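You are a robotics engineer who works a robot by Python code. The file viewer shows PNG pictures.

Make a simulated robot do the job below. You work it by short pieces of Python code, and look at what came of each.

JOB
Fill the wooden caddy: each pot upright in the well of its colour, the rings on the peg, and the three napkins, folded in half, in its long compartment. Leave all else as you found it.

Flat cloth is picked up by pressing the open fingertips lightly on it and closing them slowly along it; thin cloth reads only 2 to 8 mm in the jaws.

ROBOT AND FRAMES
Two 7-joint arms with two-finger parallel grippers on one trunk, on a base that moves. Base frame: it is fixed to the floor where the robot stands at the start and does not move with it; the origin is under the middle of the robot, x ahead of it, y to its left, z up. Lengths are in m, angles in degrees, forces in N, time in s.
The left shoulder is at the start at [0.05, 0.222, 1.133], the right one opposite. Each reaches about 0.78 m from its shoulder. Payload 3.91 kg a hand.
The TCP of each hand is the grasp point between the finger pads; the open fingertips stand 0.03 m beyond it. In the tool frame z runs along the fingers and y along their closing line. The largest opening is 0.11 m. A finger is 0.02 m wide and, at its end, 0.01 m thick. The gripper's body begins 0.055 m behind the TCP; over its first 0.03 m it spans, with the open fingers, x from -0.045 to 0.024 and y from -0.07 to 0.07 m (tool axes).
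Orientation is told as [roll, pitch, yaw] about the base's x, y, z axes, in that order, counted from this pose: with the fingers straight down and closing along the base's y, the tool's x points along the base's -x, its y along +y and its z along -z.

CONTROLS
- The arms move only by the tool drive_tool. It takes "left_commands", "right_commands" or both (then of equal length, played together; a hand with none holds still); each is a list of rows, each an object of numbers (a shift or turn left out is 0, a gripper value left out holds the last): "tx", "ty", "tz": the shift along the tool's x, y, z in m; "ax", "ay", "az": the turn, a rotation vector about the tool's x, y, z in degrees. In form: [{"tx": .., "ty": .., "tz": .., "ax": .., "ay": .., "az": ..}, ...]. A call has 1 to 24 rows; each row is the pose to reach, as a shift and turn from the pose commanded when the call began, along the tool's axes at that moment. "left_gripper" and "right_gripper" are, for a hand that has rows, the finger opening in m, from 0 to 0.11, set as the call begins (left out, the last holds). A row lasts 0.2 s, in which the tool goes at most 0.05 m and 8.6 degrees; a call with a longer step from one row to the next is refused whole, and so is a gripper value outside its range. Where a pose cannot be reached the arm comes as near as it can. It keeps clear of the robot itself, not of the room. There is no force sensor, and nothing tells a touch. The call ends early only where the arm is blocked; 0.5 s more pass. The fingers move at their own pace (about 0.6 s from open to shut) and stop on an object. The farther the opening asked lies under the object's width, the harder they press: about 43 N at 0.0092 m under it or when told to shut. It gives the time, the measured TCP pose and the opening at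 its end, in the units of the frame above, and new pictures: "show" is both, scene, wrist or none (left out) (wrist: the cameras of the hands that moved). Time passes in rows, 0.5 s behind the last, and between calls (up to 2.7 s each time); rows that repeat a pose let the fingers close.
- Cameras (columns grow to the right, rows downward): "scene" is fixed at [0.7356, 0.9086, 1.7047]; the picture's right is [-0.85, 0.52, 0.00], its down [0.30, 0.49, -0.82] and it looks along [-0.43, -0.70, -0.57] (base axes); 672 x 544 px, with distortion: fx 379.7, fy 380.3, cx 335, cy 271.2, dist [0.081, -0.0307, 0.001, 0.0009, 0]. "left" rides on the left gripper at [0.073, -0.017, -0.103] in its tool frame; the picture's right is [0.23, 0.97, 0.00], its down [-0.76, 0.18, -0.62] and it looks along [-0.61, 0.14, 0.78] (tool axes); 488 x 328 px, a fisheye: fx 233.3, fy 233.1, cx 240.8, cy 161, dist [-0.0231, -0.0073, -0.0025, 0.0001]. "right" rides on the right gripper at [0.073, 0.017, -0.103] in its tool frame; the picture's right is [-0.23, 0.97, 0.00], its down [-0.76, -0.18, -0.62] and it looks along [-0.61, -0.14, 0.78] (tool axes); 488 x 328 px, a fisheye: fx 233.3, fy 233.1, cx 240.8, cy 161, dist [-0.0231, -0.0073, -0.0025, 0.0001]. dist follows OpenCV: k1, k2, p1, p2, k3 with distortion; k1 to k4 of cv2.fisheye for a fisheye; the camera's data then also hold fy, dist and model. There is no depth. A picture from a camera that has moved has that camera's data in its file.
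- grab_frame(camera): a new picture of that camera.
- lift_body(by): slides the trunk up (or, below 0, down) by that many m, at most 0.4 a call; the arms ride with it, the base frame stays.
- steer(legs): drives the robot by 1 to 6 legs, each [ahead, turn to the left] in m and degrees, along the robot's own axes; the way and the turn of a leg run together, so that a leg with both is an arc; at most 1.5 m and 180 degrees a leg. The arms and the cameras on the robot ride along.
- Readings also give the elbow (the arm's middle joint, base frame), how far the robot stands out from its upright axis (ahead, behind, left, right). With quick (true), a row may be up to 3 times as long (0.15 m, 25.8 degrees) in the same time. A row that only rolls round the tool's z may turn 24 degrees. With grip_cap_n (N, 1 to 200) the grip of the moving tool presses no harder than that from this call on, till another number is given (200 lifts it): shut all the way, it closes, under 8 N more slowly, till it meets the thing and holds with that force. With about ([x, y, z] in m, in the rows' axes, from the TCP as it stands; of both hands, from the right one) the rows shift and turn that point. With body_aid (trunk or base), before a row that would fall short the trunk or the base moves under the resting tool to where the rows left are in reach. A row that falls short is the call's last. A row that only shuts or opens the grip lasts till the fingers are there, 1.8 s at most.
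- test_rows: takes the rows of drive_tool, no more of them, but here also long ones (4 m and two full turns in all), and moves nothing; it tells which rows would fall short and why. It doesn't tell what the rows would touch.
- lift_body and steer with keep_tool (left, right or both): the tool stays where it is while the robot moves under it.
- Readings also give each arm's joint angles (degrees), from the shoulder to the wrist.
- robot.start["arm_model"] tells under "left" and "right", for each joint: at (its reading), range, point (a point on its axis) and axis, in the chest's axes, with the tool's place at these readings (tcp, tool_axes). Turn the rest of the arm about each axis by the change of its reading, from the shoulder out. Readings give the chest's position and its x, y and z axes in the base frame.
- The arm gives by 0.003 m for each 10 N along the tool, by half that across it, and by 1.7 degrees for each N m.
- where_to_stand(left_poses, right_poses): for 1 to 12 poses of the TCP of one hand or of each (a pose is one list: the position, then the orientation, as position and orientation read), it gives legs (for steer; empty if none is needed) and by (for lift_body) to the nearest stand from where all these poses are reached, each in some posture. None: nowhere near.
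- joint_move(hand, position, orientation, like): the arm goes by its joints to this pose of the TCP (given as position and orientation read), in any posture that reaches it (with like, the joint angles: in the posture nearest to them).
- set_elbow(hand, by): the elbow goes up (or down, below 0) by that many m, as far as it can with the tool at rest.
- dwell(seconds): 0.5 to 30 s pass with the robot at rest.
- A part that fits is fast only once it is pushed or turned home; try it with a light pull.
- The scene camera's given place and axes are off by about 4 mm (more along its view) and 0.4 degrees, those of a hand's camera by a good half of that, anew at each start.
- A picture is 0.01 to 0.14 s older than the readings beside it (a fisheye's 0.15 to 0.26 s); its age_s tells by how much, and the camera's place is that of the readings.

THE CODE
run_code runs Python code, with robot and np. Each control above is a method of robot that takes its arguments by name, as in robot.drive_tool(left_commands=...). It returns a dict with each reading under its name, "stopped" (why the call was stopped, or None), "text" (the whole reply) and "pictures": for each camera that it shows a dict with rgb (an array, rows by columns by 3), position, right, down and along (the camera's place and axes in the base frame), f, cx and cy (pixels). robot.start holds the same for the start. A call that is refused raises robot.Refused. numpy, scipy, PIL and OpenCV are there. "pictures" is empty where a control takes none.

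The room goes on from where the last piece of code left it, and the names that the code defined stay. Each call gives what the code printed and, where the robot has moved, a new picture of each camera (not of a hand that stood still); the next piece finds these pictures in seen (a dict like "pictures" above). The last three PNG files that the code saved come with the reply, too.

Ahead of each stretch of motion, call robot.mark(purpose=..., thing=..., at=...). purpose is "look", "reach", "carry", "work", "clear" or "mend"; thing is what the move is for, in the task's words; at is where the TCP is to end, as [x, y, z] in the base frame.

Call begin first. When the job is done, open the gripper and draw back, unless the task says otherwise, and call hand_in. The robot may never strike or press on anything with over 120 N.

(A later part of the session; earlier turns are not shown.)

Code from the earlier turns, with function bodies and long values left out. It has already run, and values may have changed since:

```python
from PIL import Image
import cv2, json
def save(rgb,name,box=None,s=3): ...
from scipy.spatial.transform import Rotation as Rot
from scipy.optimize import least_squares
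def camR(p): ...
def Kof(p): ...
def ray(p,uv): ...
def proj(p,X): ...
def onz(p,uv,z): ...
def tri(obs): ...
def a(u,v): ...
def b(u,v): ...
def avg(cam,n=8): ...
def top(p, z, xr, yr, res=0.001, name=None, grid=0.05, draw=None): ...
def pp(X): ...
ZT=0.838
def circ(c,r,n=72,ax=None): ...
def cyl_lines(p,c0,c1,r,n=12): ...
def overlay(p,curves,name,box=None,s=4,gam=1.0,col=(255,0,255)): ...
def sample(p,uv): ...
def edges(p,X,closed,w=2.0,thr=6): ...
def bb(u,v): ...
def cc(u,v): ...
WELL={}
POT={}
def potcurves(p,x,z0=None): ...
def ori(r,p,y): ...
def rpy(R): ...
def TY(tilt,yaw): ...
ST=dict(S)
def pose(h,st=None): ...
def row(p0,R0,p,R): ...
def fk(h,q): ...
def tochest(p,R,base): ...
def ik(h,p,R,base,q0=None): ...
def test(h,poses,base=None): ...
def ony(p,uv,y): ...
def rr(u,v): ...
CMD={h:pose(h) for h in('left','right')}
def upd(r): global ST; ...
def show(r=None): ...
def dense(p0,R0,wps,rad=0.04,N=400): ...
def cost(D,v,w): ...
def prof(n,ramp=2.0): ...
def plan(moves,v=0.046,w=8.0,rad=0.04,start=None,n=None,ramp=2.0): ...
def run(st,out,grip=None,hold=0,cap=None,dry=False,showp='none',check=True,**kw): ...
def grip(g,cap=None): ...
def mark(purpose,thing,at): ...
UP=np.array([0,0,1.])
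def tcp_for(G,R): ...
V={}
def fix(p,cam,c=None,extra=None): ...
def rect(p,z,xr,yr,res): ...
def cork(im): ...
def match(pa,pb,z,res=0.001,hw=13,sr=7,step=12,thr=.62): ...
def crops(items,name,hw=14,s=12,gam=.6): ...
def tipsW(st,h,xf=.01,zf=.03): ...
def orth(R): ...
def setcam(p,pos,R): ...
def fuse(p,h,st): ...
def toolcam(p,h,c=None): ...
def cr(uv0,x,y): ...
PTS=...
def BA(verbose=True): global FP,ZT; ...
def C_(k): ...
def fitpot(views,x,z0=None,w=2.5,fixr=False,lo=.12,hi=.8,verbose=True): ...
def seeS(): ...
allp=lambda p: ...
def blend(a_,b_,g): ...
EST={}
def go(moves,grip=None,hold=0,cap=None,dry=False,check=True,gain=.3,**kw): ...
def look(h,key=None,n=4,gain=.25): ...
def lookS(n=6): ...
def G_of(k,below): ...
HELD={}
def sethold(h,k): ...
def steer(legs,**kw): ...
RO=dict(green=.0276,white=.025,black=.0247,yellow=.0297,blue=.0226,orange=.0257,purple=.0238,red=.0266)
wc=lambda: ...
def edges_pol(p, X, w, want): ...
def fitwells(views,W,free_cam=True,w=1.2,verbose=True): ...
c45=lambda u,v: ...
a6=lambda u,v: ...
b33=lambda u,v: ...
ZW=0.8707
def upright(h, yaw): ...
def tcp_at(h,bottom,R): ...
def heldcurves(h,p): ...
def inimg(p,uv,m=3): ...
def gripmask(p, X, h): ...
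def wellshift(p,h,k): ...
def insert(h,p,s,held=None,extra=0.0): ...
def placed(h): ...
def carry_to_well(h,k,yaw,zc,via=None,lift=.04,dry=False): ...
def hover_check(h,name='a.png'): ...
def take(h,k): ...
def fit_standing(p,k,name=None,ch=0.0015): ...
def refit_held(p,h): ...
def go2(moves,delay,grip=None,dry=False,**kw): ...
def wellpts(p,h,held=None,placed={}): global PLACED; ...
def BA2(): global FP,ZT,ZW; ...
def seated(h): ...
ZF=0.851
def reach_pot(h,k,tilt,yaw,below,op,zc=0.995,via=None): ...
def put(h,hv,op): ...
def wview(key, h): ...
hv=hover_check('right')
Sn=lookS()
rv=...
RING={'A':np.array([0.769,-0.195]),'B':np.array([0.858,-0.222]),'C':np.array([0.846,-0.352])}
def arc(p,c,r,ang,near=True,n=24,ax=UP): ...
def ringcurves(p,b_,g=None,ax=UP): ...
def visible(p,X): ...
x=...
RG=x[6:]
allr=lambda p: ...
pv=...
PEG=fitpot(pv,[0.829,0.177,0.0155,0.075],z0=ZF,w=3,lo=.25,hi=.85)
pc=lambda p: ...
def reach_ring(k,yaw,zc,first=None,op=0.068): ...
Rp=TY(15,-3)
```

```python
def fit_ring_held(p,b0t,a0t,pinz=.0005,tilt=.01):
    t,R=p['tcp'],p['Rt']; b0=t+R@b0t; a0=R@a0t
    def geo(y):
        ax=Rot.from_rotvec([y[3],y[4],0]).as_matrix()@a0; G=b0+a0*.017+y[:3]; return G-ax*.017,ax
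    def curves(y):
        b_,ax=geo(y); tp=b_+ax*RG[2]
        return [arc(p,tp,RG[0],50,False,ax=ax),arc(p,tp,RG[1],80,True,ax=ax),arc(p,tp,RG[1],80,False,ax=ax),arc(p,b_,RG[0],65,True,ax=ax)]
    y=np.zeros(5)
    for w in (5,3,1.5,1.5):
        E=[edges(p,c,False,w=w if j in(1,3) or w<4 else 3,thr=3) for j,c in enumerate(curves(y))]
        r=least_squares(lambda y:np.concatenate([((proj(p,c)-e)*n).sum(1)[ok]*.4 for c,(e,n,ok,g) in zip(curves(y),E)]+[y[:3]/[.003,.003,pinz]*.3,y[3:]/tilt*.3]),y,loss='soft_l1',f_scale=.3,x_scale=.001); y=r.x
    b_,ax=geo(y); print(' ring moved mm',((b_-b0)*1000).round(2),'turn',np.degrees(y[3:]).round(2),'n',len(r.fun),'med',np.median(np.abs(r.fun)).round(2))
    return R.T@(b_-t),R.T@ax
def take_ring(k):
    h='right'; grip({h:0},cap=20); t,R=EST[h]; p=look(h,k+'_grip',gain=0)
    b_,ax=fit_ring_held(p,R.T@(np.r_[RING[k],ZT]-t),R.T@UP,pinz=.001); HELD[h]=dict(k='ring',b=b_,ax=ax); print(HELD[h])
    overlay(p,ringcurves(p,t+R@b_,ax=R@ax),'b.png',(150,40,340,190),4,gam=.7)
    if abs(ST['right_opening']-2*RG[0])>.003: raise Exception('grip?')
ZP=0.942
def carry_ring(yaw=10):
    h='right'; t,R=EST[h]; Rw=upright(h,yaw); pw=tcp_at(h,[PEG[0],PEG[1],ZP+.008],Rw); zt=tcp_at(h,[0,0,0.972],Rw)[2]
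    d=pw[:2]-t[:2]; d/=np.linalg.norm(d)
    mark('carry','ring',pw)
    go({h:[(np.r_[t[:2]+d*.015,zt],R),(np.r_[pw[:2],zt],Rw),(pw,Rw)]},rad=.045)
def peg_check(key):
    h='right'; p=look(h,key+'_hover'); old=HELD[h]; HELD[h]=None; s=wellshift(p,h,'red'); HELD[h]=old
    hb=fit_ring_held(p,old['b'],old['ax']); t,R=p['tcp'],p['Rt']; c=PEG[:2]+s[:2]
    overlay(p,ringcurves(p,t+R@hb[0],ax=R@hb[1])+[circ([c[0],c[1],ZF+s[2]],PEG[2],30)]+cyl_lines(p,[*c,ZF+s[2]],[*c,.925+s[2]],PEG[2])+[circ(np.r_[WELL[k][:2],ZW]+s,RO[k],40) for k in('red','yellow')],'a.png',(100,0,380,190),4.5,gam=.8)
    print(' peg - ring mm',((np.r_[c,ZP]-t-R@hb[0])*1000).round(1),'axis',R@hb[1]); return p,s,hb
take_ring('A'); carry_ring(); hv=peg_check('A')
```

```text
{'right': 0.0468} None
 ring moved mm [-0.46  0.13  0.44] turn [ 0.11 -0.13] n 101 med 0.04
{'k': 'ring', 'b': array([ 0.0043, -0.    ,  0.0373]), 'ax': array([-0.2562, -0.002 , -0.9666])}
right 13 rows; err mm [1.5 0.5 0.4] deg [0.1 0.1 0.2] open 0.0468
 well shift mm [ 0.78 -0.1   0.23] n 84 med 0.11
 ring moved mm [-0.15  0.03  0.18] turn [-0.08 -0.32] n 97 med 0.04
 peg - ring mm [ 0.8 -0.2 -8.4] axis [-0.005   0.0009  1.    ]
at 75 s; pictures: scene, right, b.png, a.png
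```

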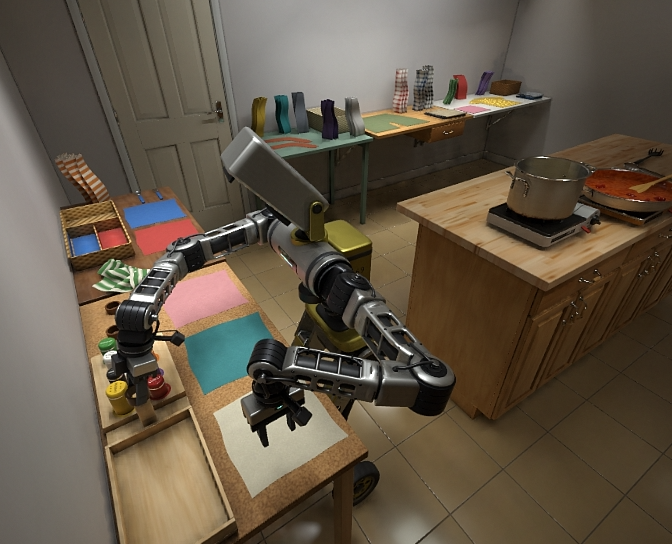

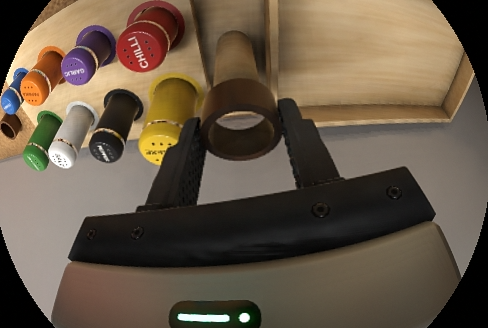

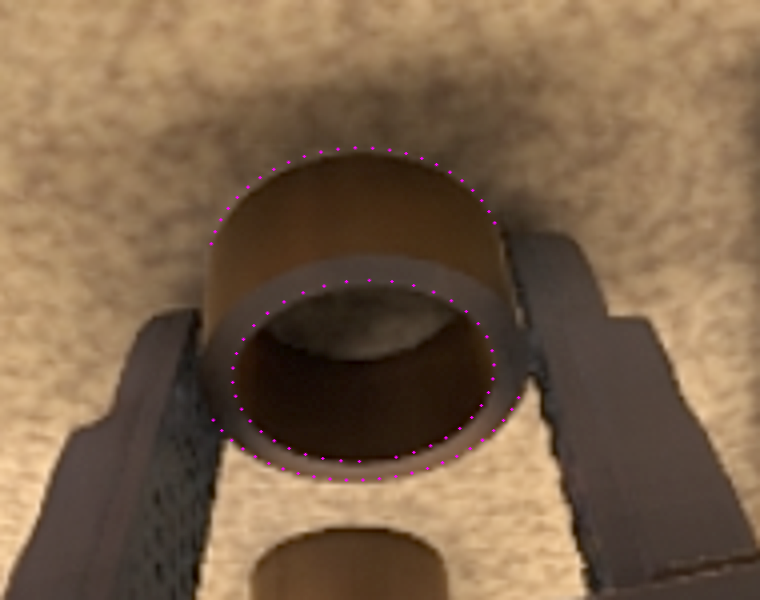

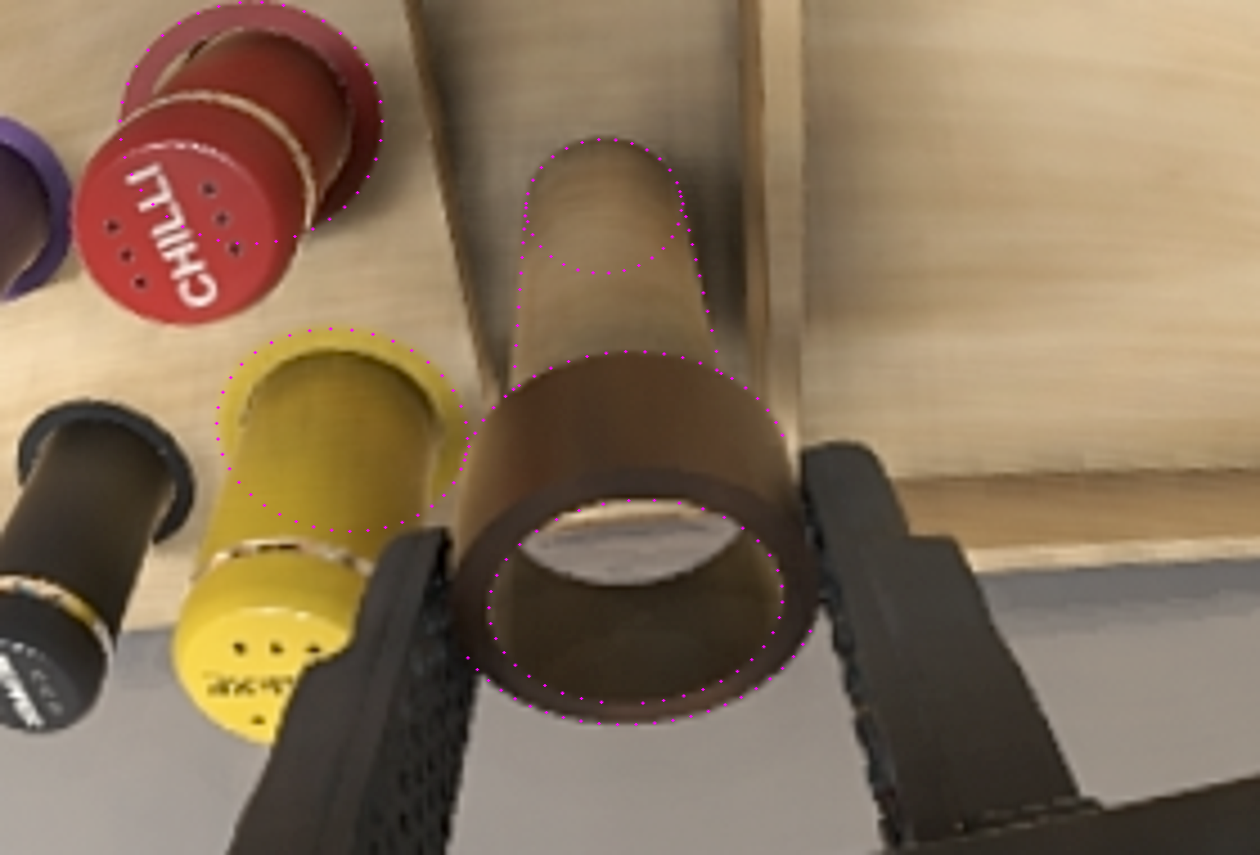

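```python
def thread(hv,zb,op=0.062):
    h='right'; p,s,hb=hv; HELD[h]['b'],HELD[h]['ax']=hb; t,R=EST[h]; c=PEG[:2]+s[:2]
    R2=Rot.from_rotvec(np.cross(R@hb[1],UP)*.5).as_matrix()@R
    zs=[.942,.930]+list(np.linspace(.930,zb+.005,3 if zb<.89 else 2)[1:])+[zb]
    out={h:[(tcp_at(h,np.r_[c,z],R2),R2) for z in zs]}; mark('carry','ring',out[h][-1][0])
    run({h:EST[h]},out); EST[h]=CMD[h]; err=pose(h)[0]-CMD[h][0]
    if np.linalg.norm(err)>.0045: raise Exception('check the ring')
    q=look(h,'tmp1',gain=0); HELD[h]=None
    mark('clear','ring',EST[h][0]); grip({h:op}); q2=look(h,'tmp2',gain=0)
    Image.fromarray(np.hstack([overlay(x,[],None,(150,20,340,200),3.5,gam=.7) for x in(q,q2)])).save('b.png')
thread(hv,0.879)
reach_ring('B',-8,0.995,first=[(np.array([0.85,-0.10,0.995]),TY(15,-3))],op=0.066)
```

```text
right 5 rows; err mm [ 0.9 -0.2 -1.4] deg [ 0.1 -0.1  0.1] open 0.0468
{'right': 0.0621} None
right 14 rows; err mm [ 0.6 -1.9 -0. ] deg [ 0.2 -0.   0.2] open 0.0661
at 80 s; pictures: scene, right, b.png, a.png
```

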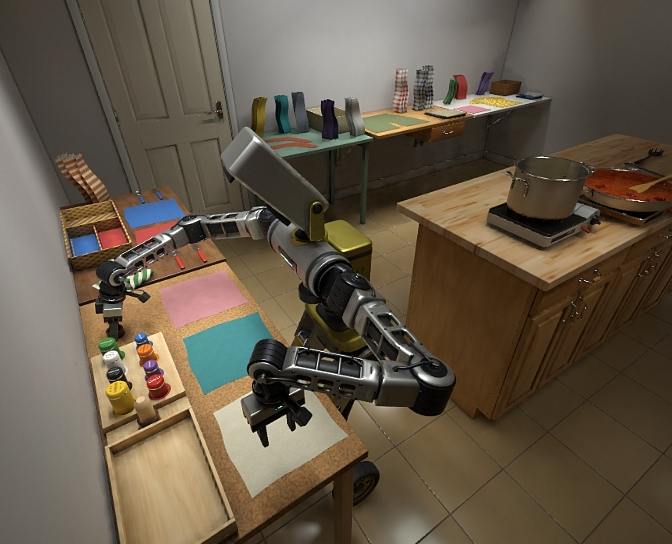

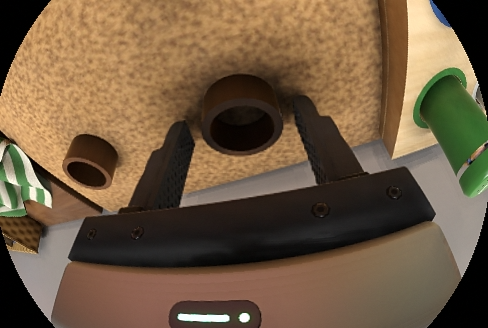

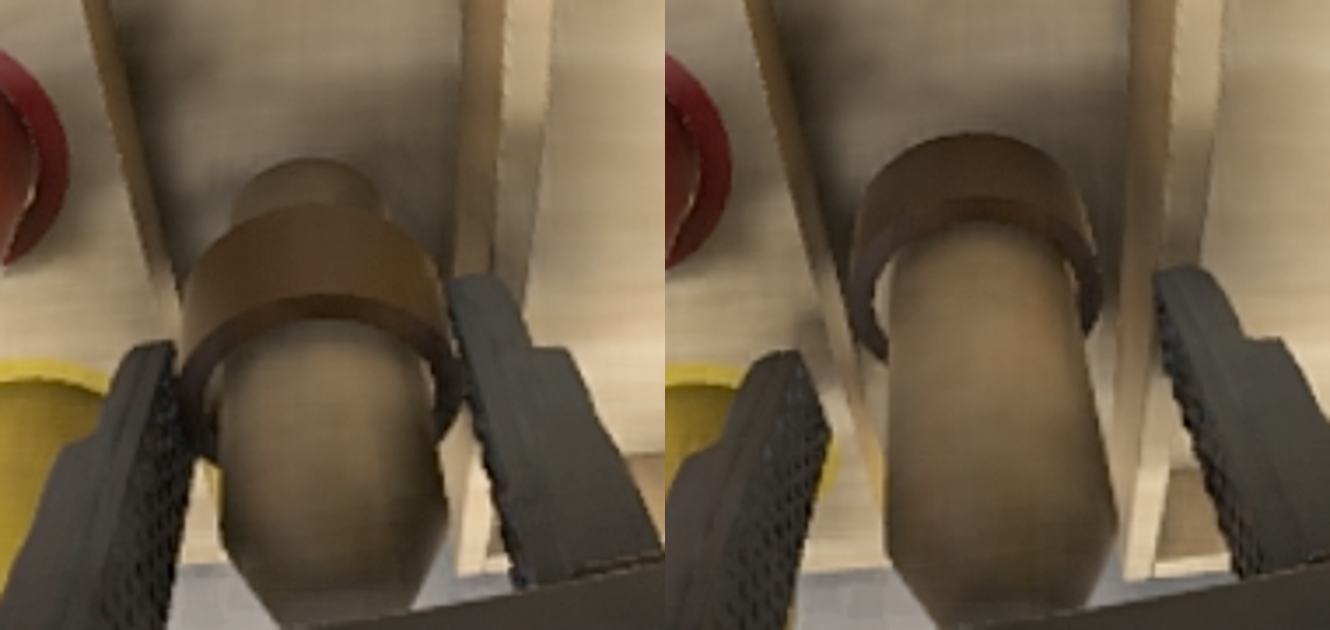

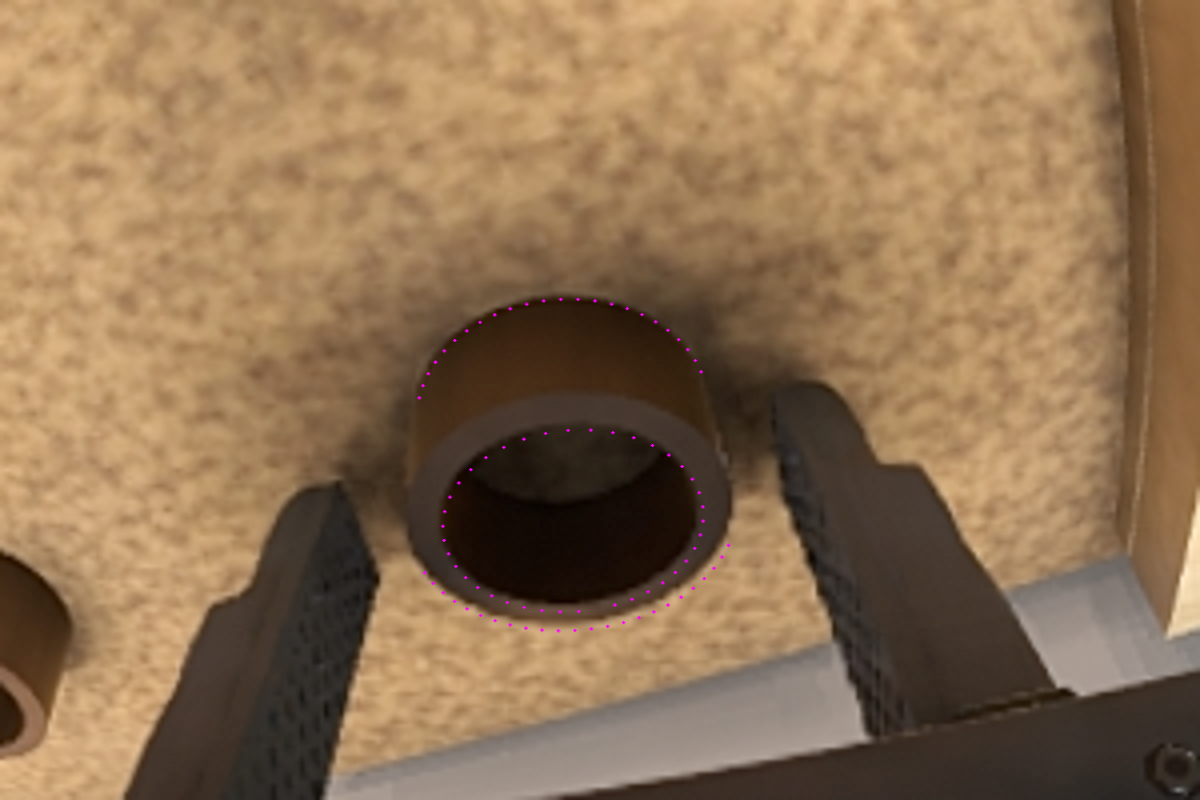

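```python
take_ring('B'); carry_ring(); hv=peg_check('B')
```

```text
{'right': 0.0461} None
 ring moved mm [-0.98 -0.43 -0.24] turn [-0.14  0.16] n 100 med 0.04
{'k': 'ring', 'b': array([ 0.0056, -0.0001,  0.0383]), 'ax': array([-0.2612,  0.0039, -0.9653])}
right 13 rows; err mm [ 1.3 -0.2 -0.8] deg [-0.2  0.2 -0.3] open 0.0461
 well shift mm [ 0.81  0.76 -0.66] n 76 med 0.1
 ring moved mm [-0.12 -0.04  0.14] turn [-0.1 -0.3] n 99 med 0.08
 peg - ring mm [ 0.5  1.  -7.7] axis [-0.0034  0.0033  1.    ]
at 85 s; pictures: scene, right, b.png, a.png
```

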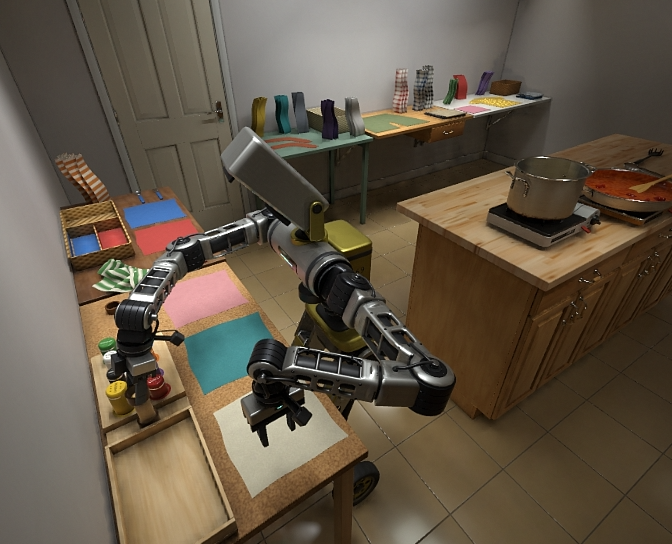

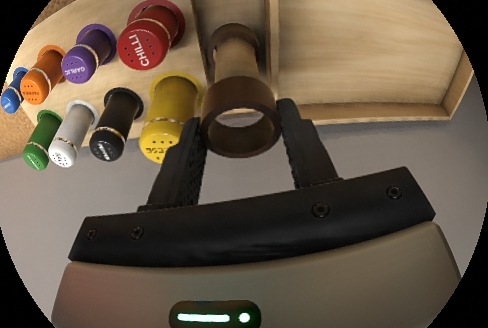

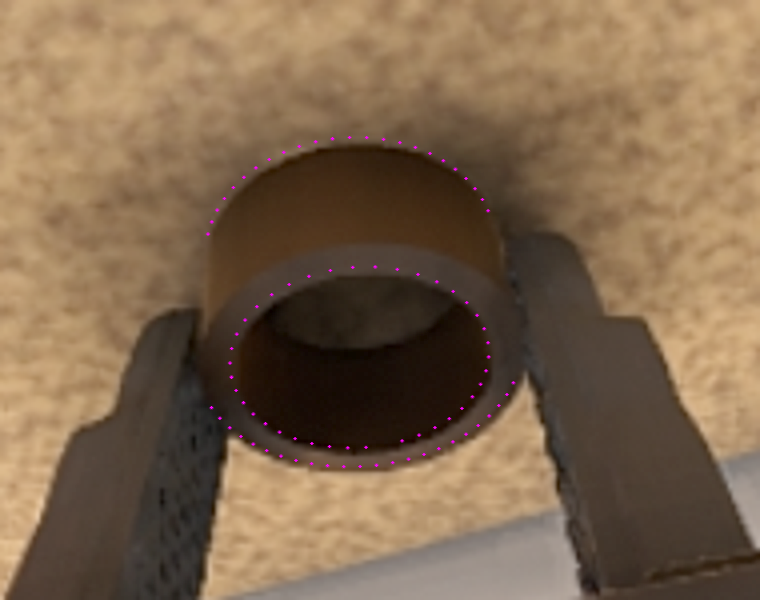

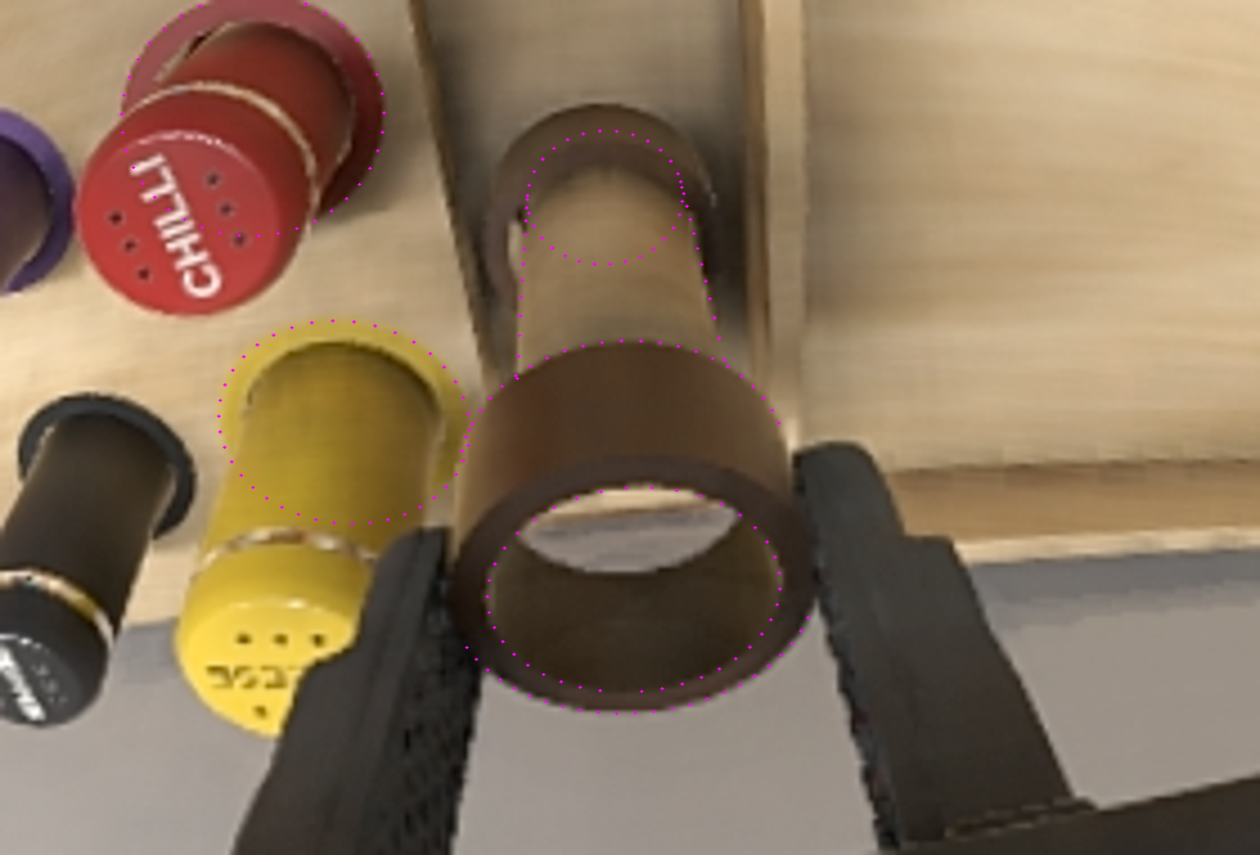

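```python
thread(hv,0.878,op=0.064)
reach_ring('C',-25,0.995,first=[(np.array([0.84,-0.11,0.995]),TY(15,-10))],op=None)
```

```text
right 5 rows; err mm [ 0.7 -0.9  0.9] deg [-0.2  0.  -0.2] open 0.0461
{'right': 0.064} None
right 17 rows; err mm [-1.5 -0.9  0.3] deg [ 0.1  0.  -0.2] open 0.064
at 91 s; pictures: scene, right, b.png, a.png
```

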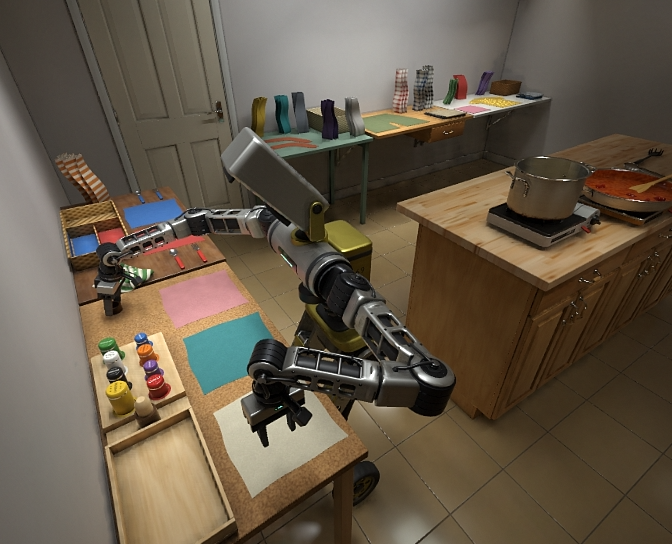

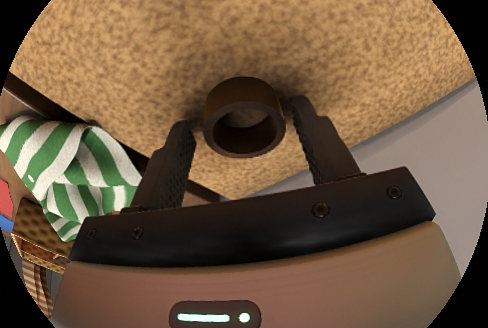

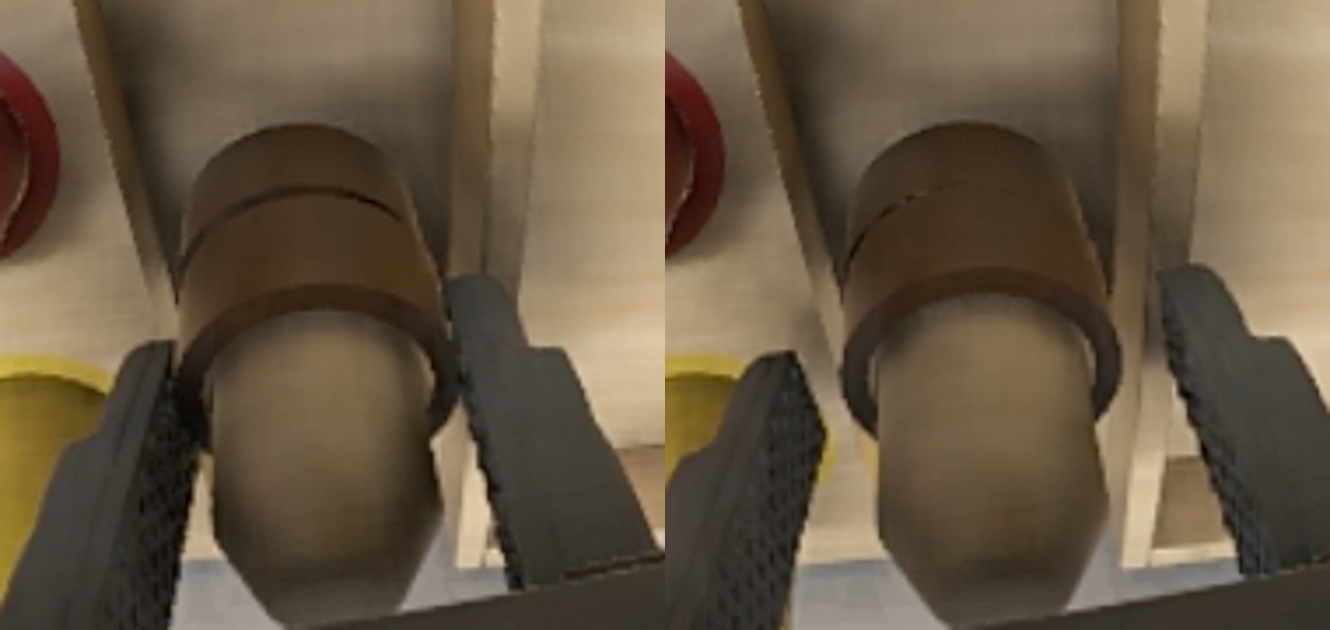

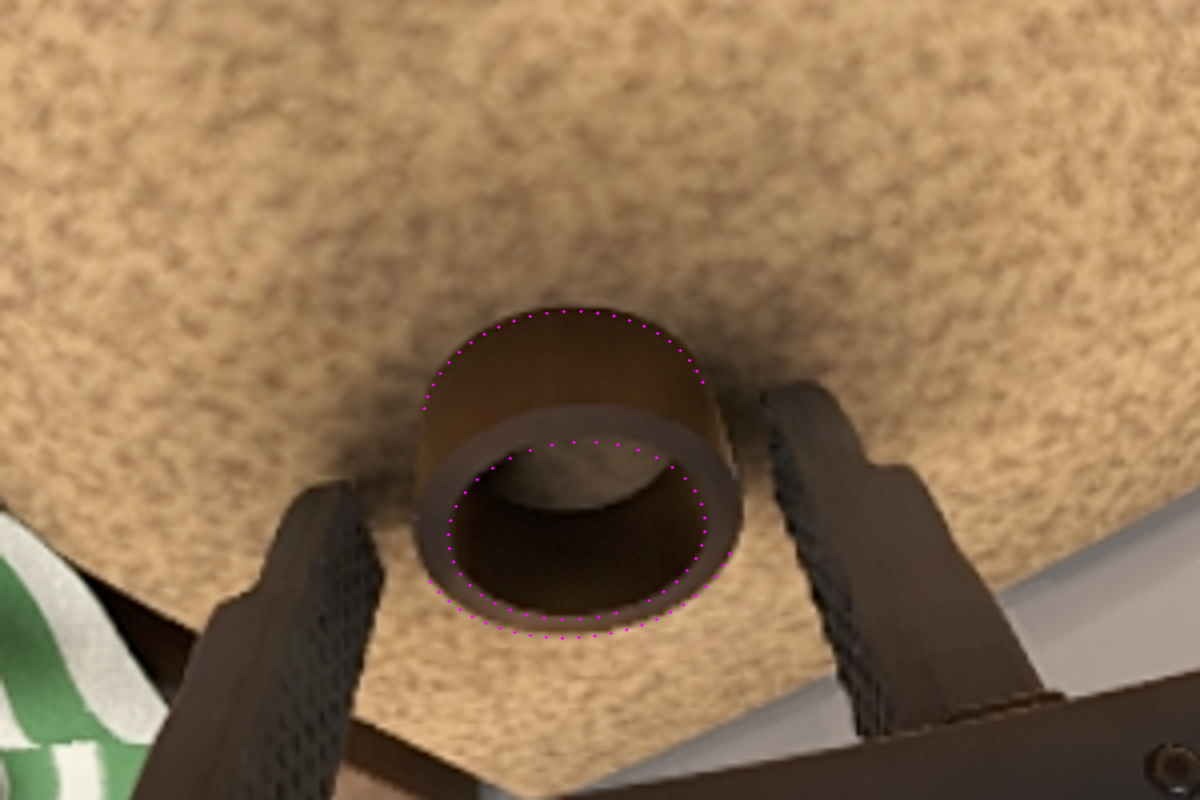

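```python
take_ring('C'); carry_ring(); hv=peg_check('C')
SN=lookS(10)
top(SN,ZT+.002,(0.38,0.96),(-0.47,0.56),0.0007,'c.png')
```

```text
{'right': 0.0458} None
 ring moved mm [-1.01 -0.09  0.34] turn [-0.32  0.16] n 93 med 0.04
{'k': 'ring', 'b': array([ 0.0049, -0.0001,  0.038 ]), 'ax': array([-0.2585,  0.0068, -0.966 ])}
right 16 rows; err mm [-2.4  1.6 -1.3] deg [ 0.1 -0.3  0. ] open 0.0459
 well shift mm [-0.32  0.08 -0.05] n 102 med 0.06
 ring moved mm [-0.09  0.04  0.11] turn [ 0.16 -0.22] n 99 med 0.06
 peg - ring mm [ 0.8 -0.9 -7.5] axis [-0.0058 -0.0034  1.    ]
at 96 s; pictures: scene, right, b.png, a.png, c.png
```

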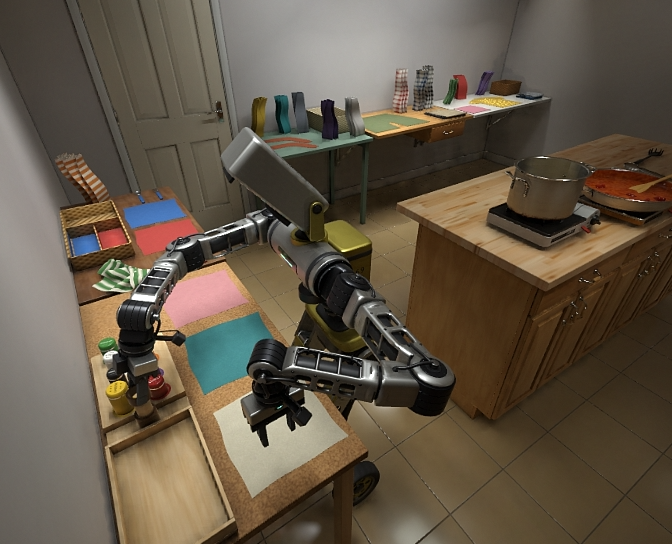

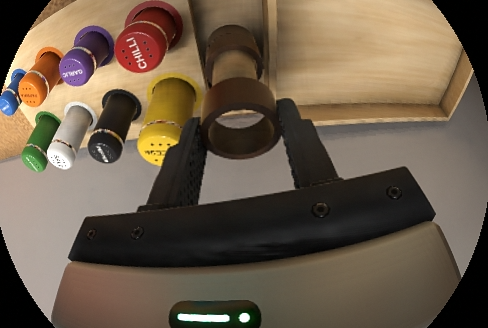

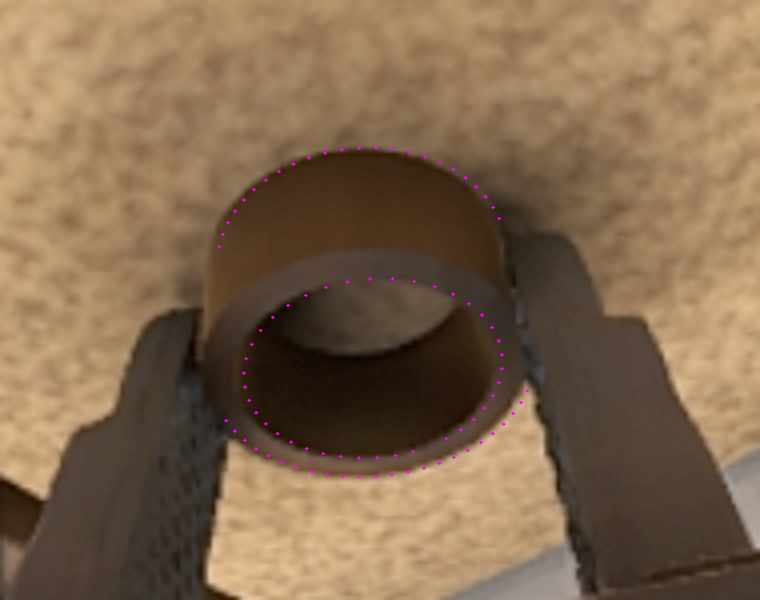

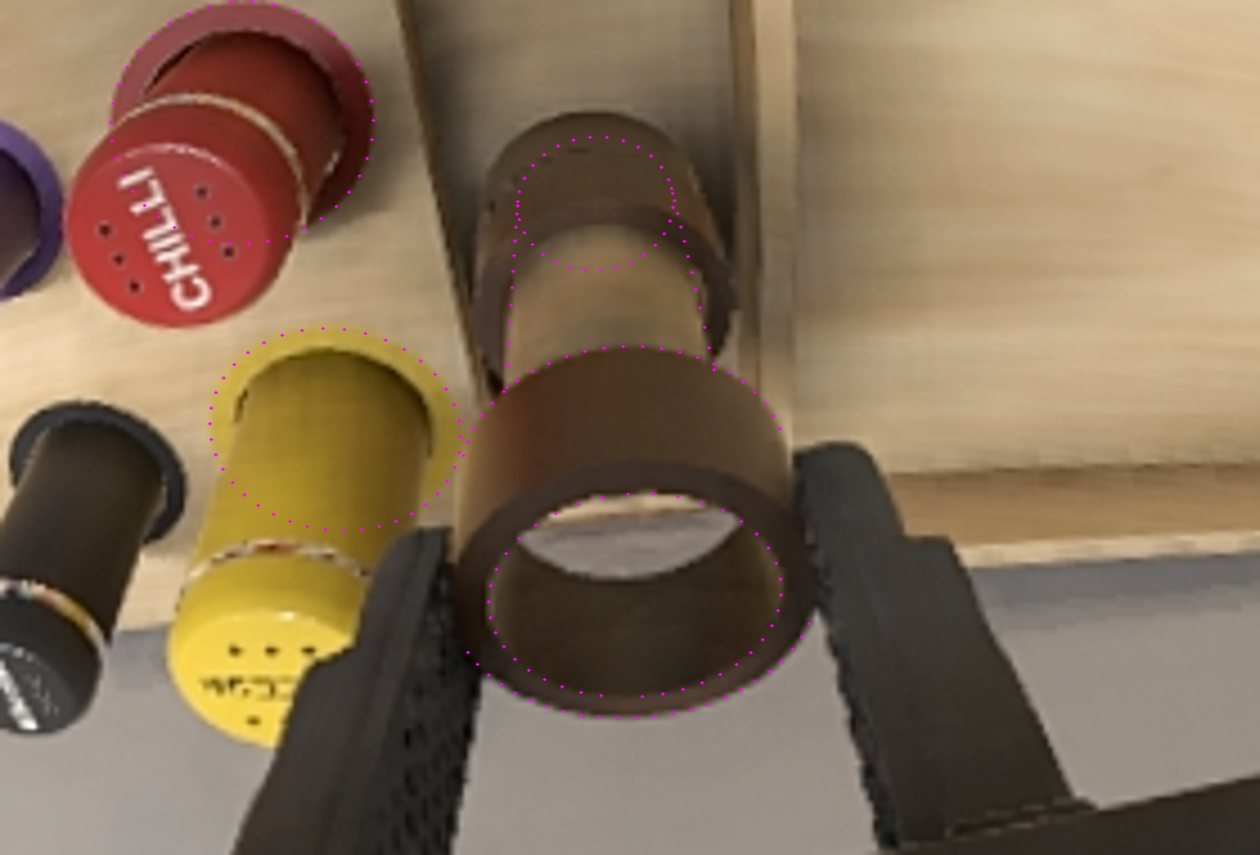

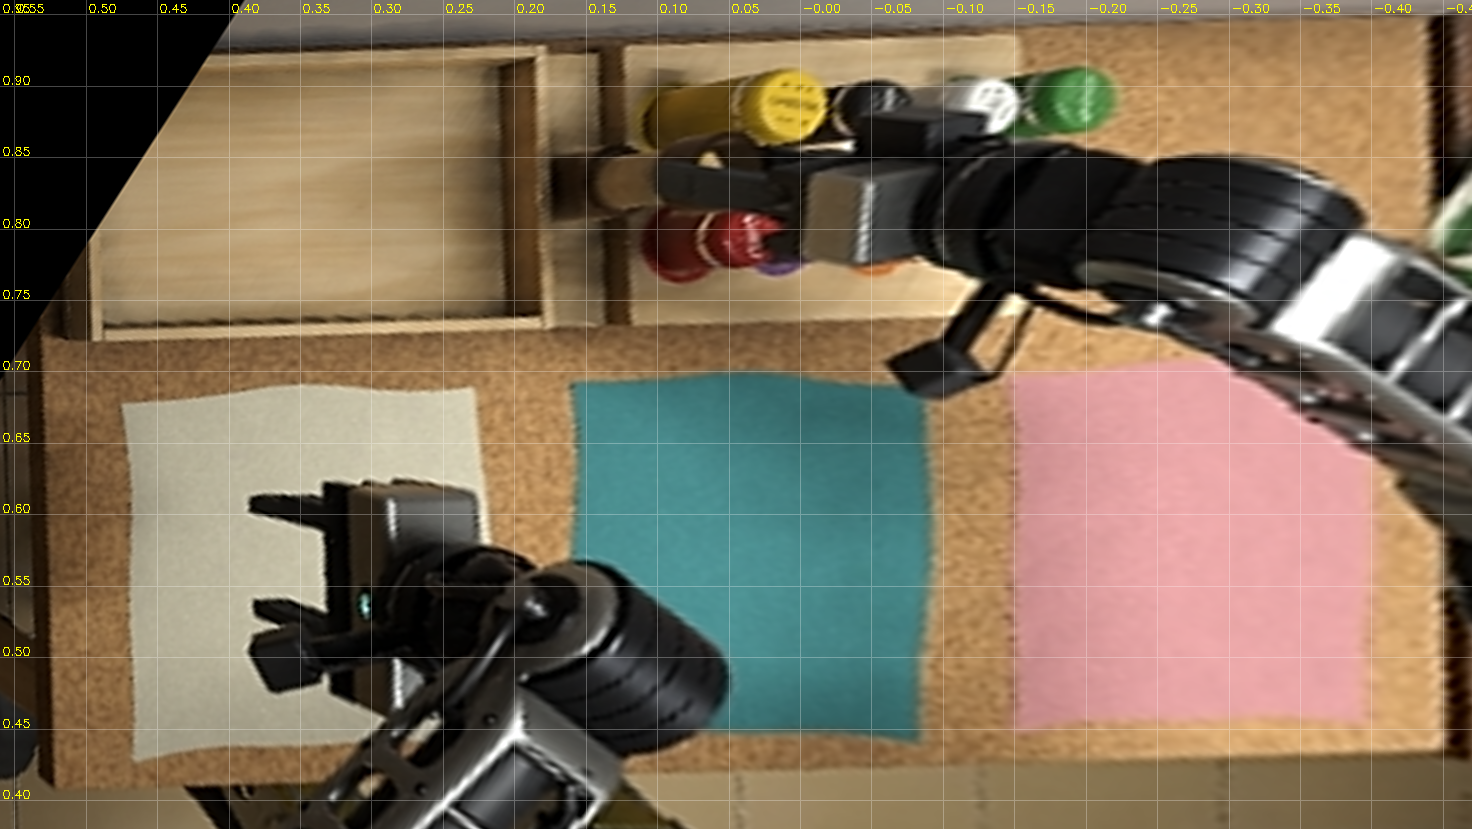

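```python
thread(hv,0.902,op=0.062)
# napkin outlines from the first (unobstructed) scene picture and hand views
s0=C_('S0')
NC={}
for nm,idx in dict(teal=[0,1,2,3],white=[7,8,10,9]).items():
    NC[nm]=np.array([tri([(C_(k),uv) for k,uv in PTS[i]])[0] for i in idx]); print(nm,NC[nm])
def napmask(p,nm,xr,yr,res=.001):
    im,ok,xs,ys=rect(p,ZT+.0015,xr,yr,res); g=cv2.GaussianBlur(im,(0,0),1.2)+1; r,gr,b_=g[...,0],g[...,1],g[...,2]
    m={'teal':(b_>r*1.05)&(gr>r*1.05),'pink':(b_>gr*.9)&(r>gr*1.2)&(gr>90),'white':(b_>r*.72)&(r>130)&(r>b_)&(gr>r*.9)}[nm]
    n,l,stt,cen=cv2.connectedComponentsWithStats((m&ok).astype(np.uint8)); i=1+stt[1:,4].argmax(); return (l==i),xs,ys
for nm,p,yr in [('teal',s0,(-.13,.2)),('pink',SN,(-.43,-.12)),('pink',s0,(-.43,-.12)),('white',s0,(.2,.5))]:
    m,xs,ys=napmask(p,nm,(.41,.725),yr); print(nm)
    js=np.where(m.sum(0)>150)[0]; print(' y range',ys[js[0]],ys[js[-1]])
    for j in np.linspace(js[0]+10,js[-1]-10,9).astype(int):
        i=np.where(m[:,j])[0]; print('  y %.3f x %.3f..%.3f mid %.4f'%(ys[j],xs[i[0]],xs[i[-1]],(xs[i[0]]+xs[i[-1]])/2))
pA=wview('A_hover','right')
overlay(pA,[],'a.png',(250,0,488,150),6,gam=.8)
```

```text
right 4 rows; err mm [ 0.1  0.3 -0.6] deg [-0.3  0.1 -0.1] open 0.0459
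{'right': 0.0618} None
teal [[ 0.4393 -0.0822  0.842 ]
 [ 0.4418  0.1639  0.8407]
 [ 0.6917  0.1604  0.8429]
 [ 0.6908 -0.0883  0.8404]]
white [[0.4383 0.2197 0.8406]
 [0.427  0.4667 0.8412]
 [0.6769 0.477  0.8431]
 [0.6889 0.2289 0.8415]]
teal
 y range -0.08599999999999997 0.15400000000000025
  y -0.076 x 0.443..0.690 mid 0.5665
  y -0.049 x 0.446..0.690 mid 0.5680
  y -0.021 x 0.449..0.692 mid 0.5705
  y 0.006 x 0.449..0.696 mid 0.5725
  y 0.034 x 0.449..0.699 mid 0.5740
  y 0.061 x 0.449..0.698 mid 0.5735
  y 0.089 x 0.451..0.694 mid 0.5725
  y 0.116 x 0.444..0.693 mid 0.5685
  y 0.144 x 0.456..0.692 mid 0.5740
pink
 y range -0.39299999999999996 -0.15399999999999975
  y -0.383 x 0.458..0.654 mid 0.5560
  y -0.356 x 0.460..0.671 mid 0.5655
  y -0.329 x 0.461..0.688 mid 0.5745
  y -0.301 x 0.460..0.704 mid 0.5820
  y -0.274 x 0.458..0.706 mid 0.5820
  y -0.247 x 0.459..0.705 mid 0.5820
  y -0.219 x 0.459..0.701 mid 0.5800
  y -0.192 x 0.457..0.698 mid 0.5775
  y -0.164 x 0.452..0.697 mid 0.5745
pink
 y range -0.39299999999999996 -0.17799999999999977
  y -0.383 x 0.458..0.701 mid 0.5795
  y -0.359 x 0.460..0.701 mid 0.5805
  y -0.335 x 0.461..0.702 mid 0.5815
  y -0.310 x 0.460..0.704 mid 0.5820
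  y -0.286 x 0.459..0.706 mid 0.5825
  y -0.262 x 0.489..0.706 mid 0.5975
  y -0.237 x 0.498..0.704 mid 0.6010
  y -0.213 x 0.502..0.700 mid 0.6010
  y -0.188 x 0.507..0.698 mid 0.6025
white
 y range 0.22100000000000003 0.46700000000000025
  y 0.231 x 0.440..0.687 mid 0.5635
  y 0.259 x 0.442..0.686 mid 0.5640
  y 0.287 x 0.443..0.686 mid 0.5645
  y 0.315 x 0.441..0.688 mid 0.5645
  y 0.344 x 0.439..0.690 mid 0.5645
  y 0.372 x 0.439..0.688 mid 0.5635
  y 0.400 x 0.439..0.684 mid 0.5615
  y 0.428 x 0.436..0.680 mid 0.5580
  y 0.457 x 0.430..0.678 mid 0.5540
 well shift mm [ 1.46 -0.21 -1.02] n 79 med 0.07
at 98 s; pictures: scene, right, b.png, a.png
```

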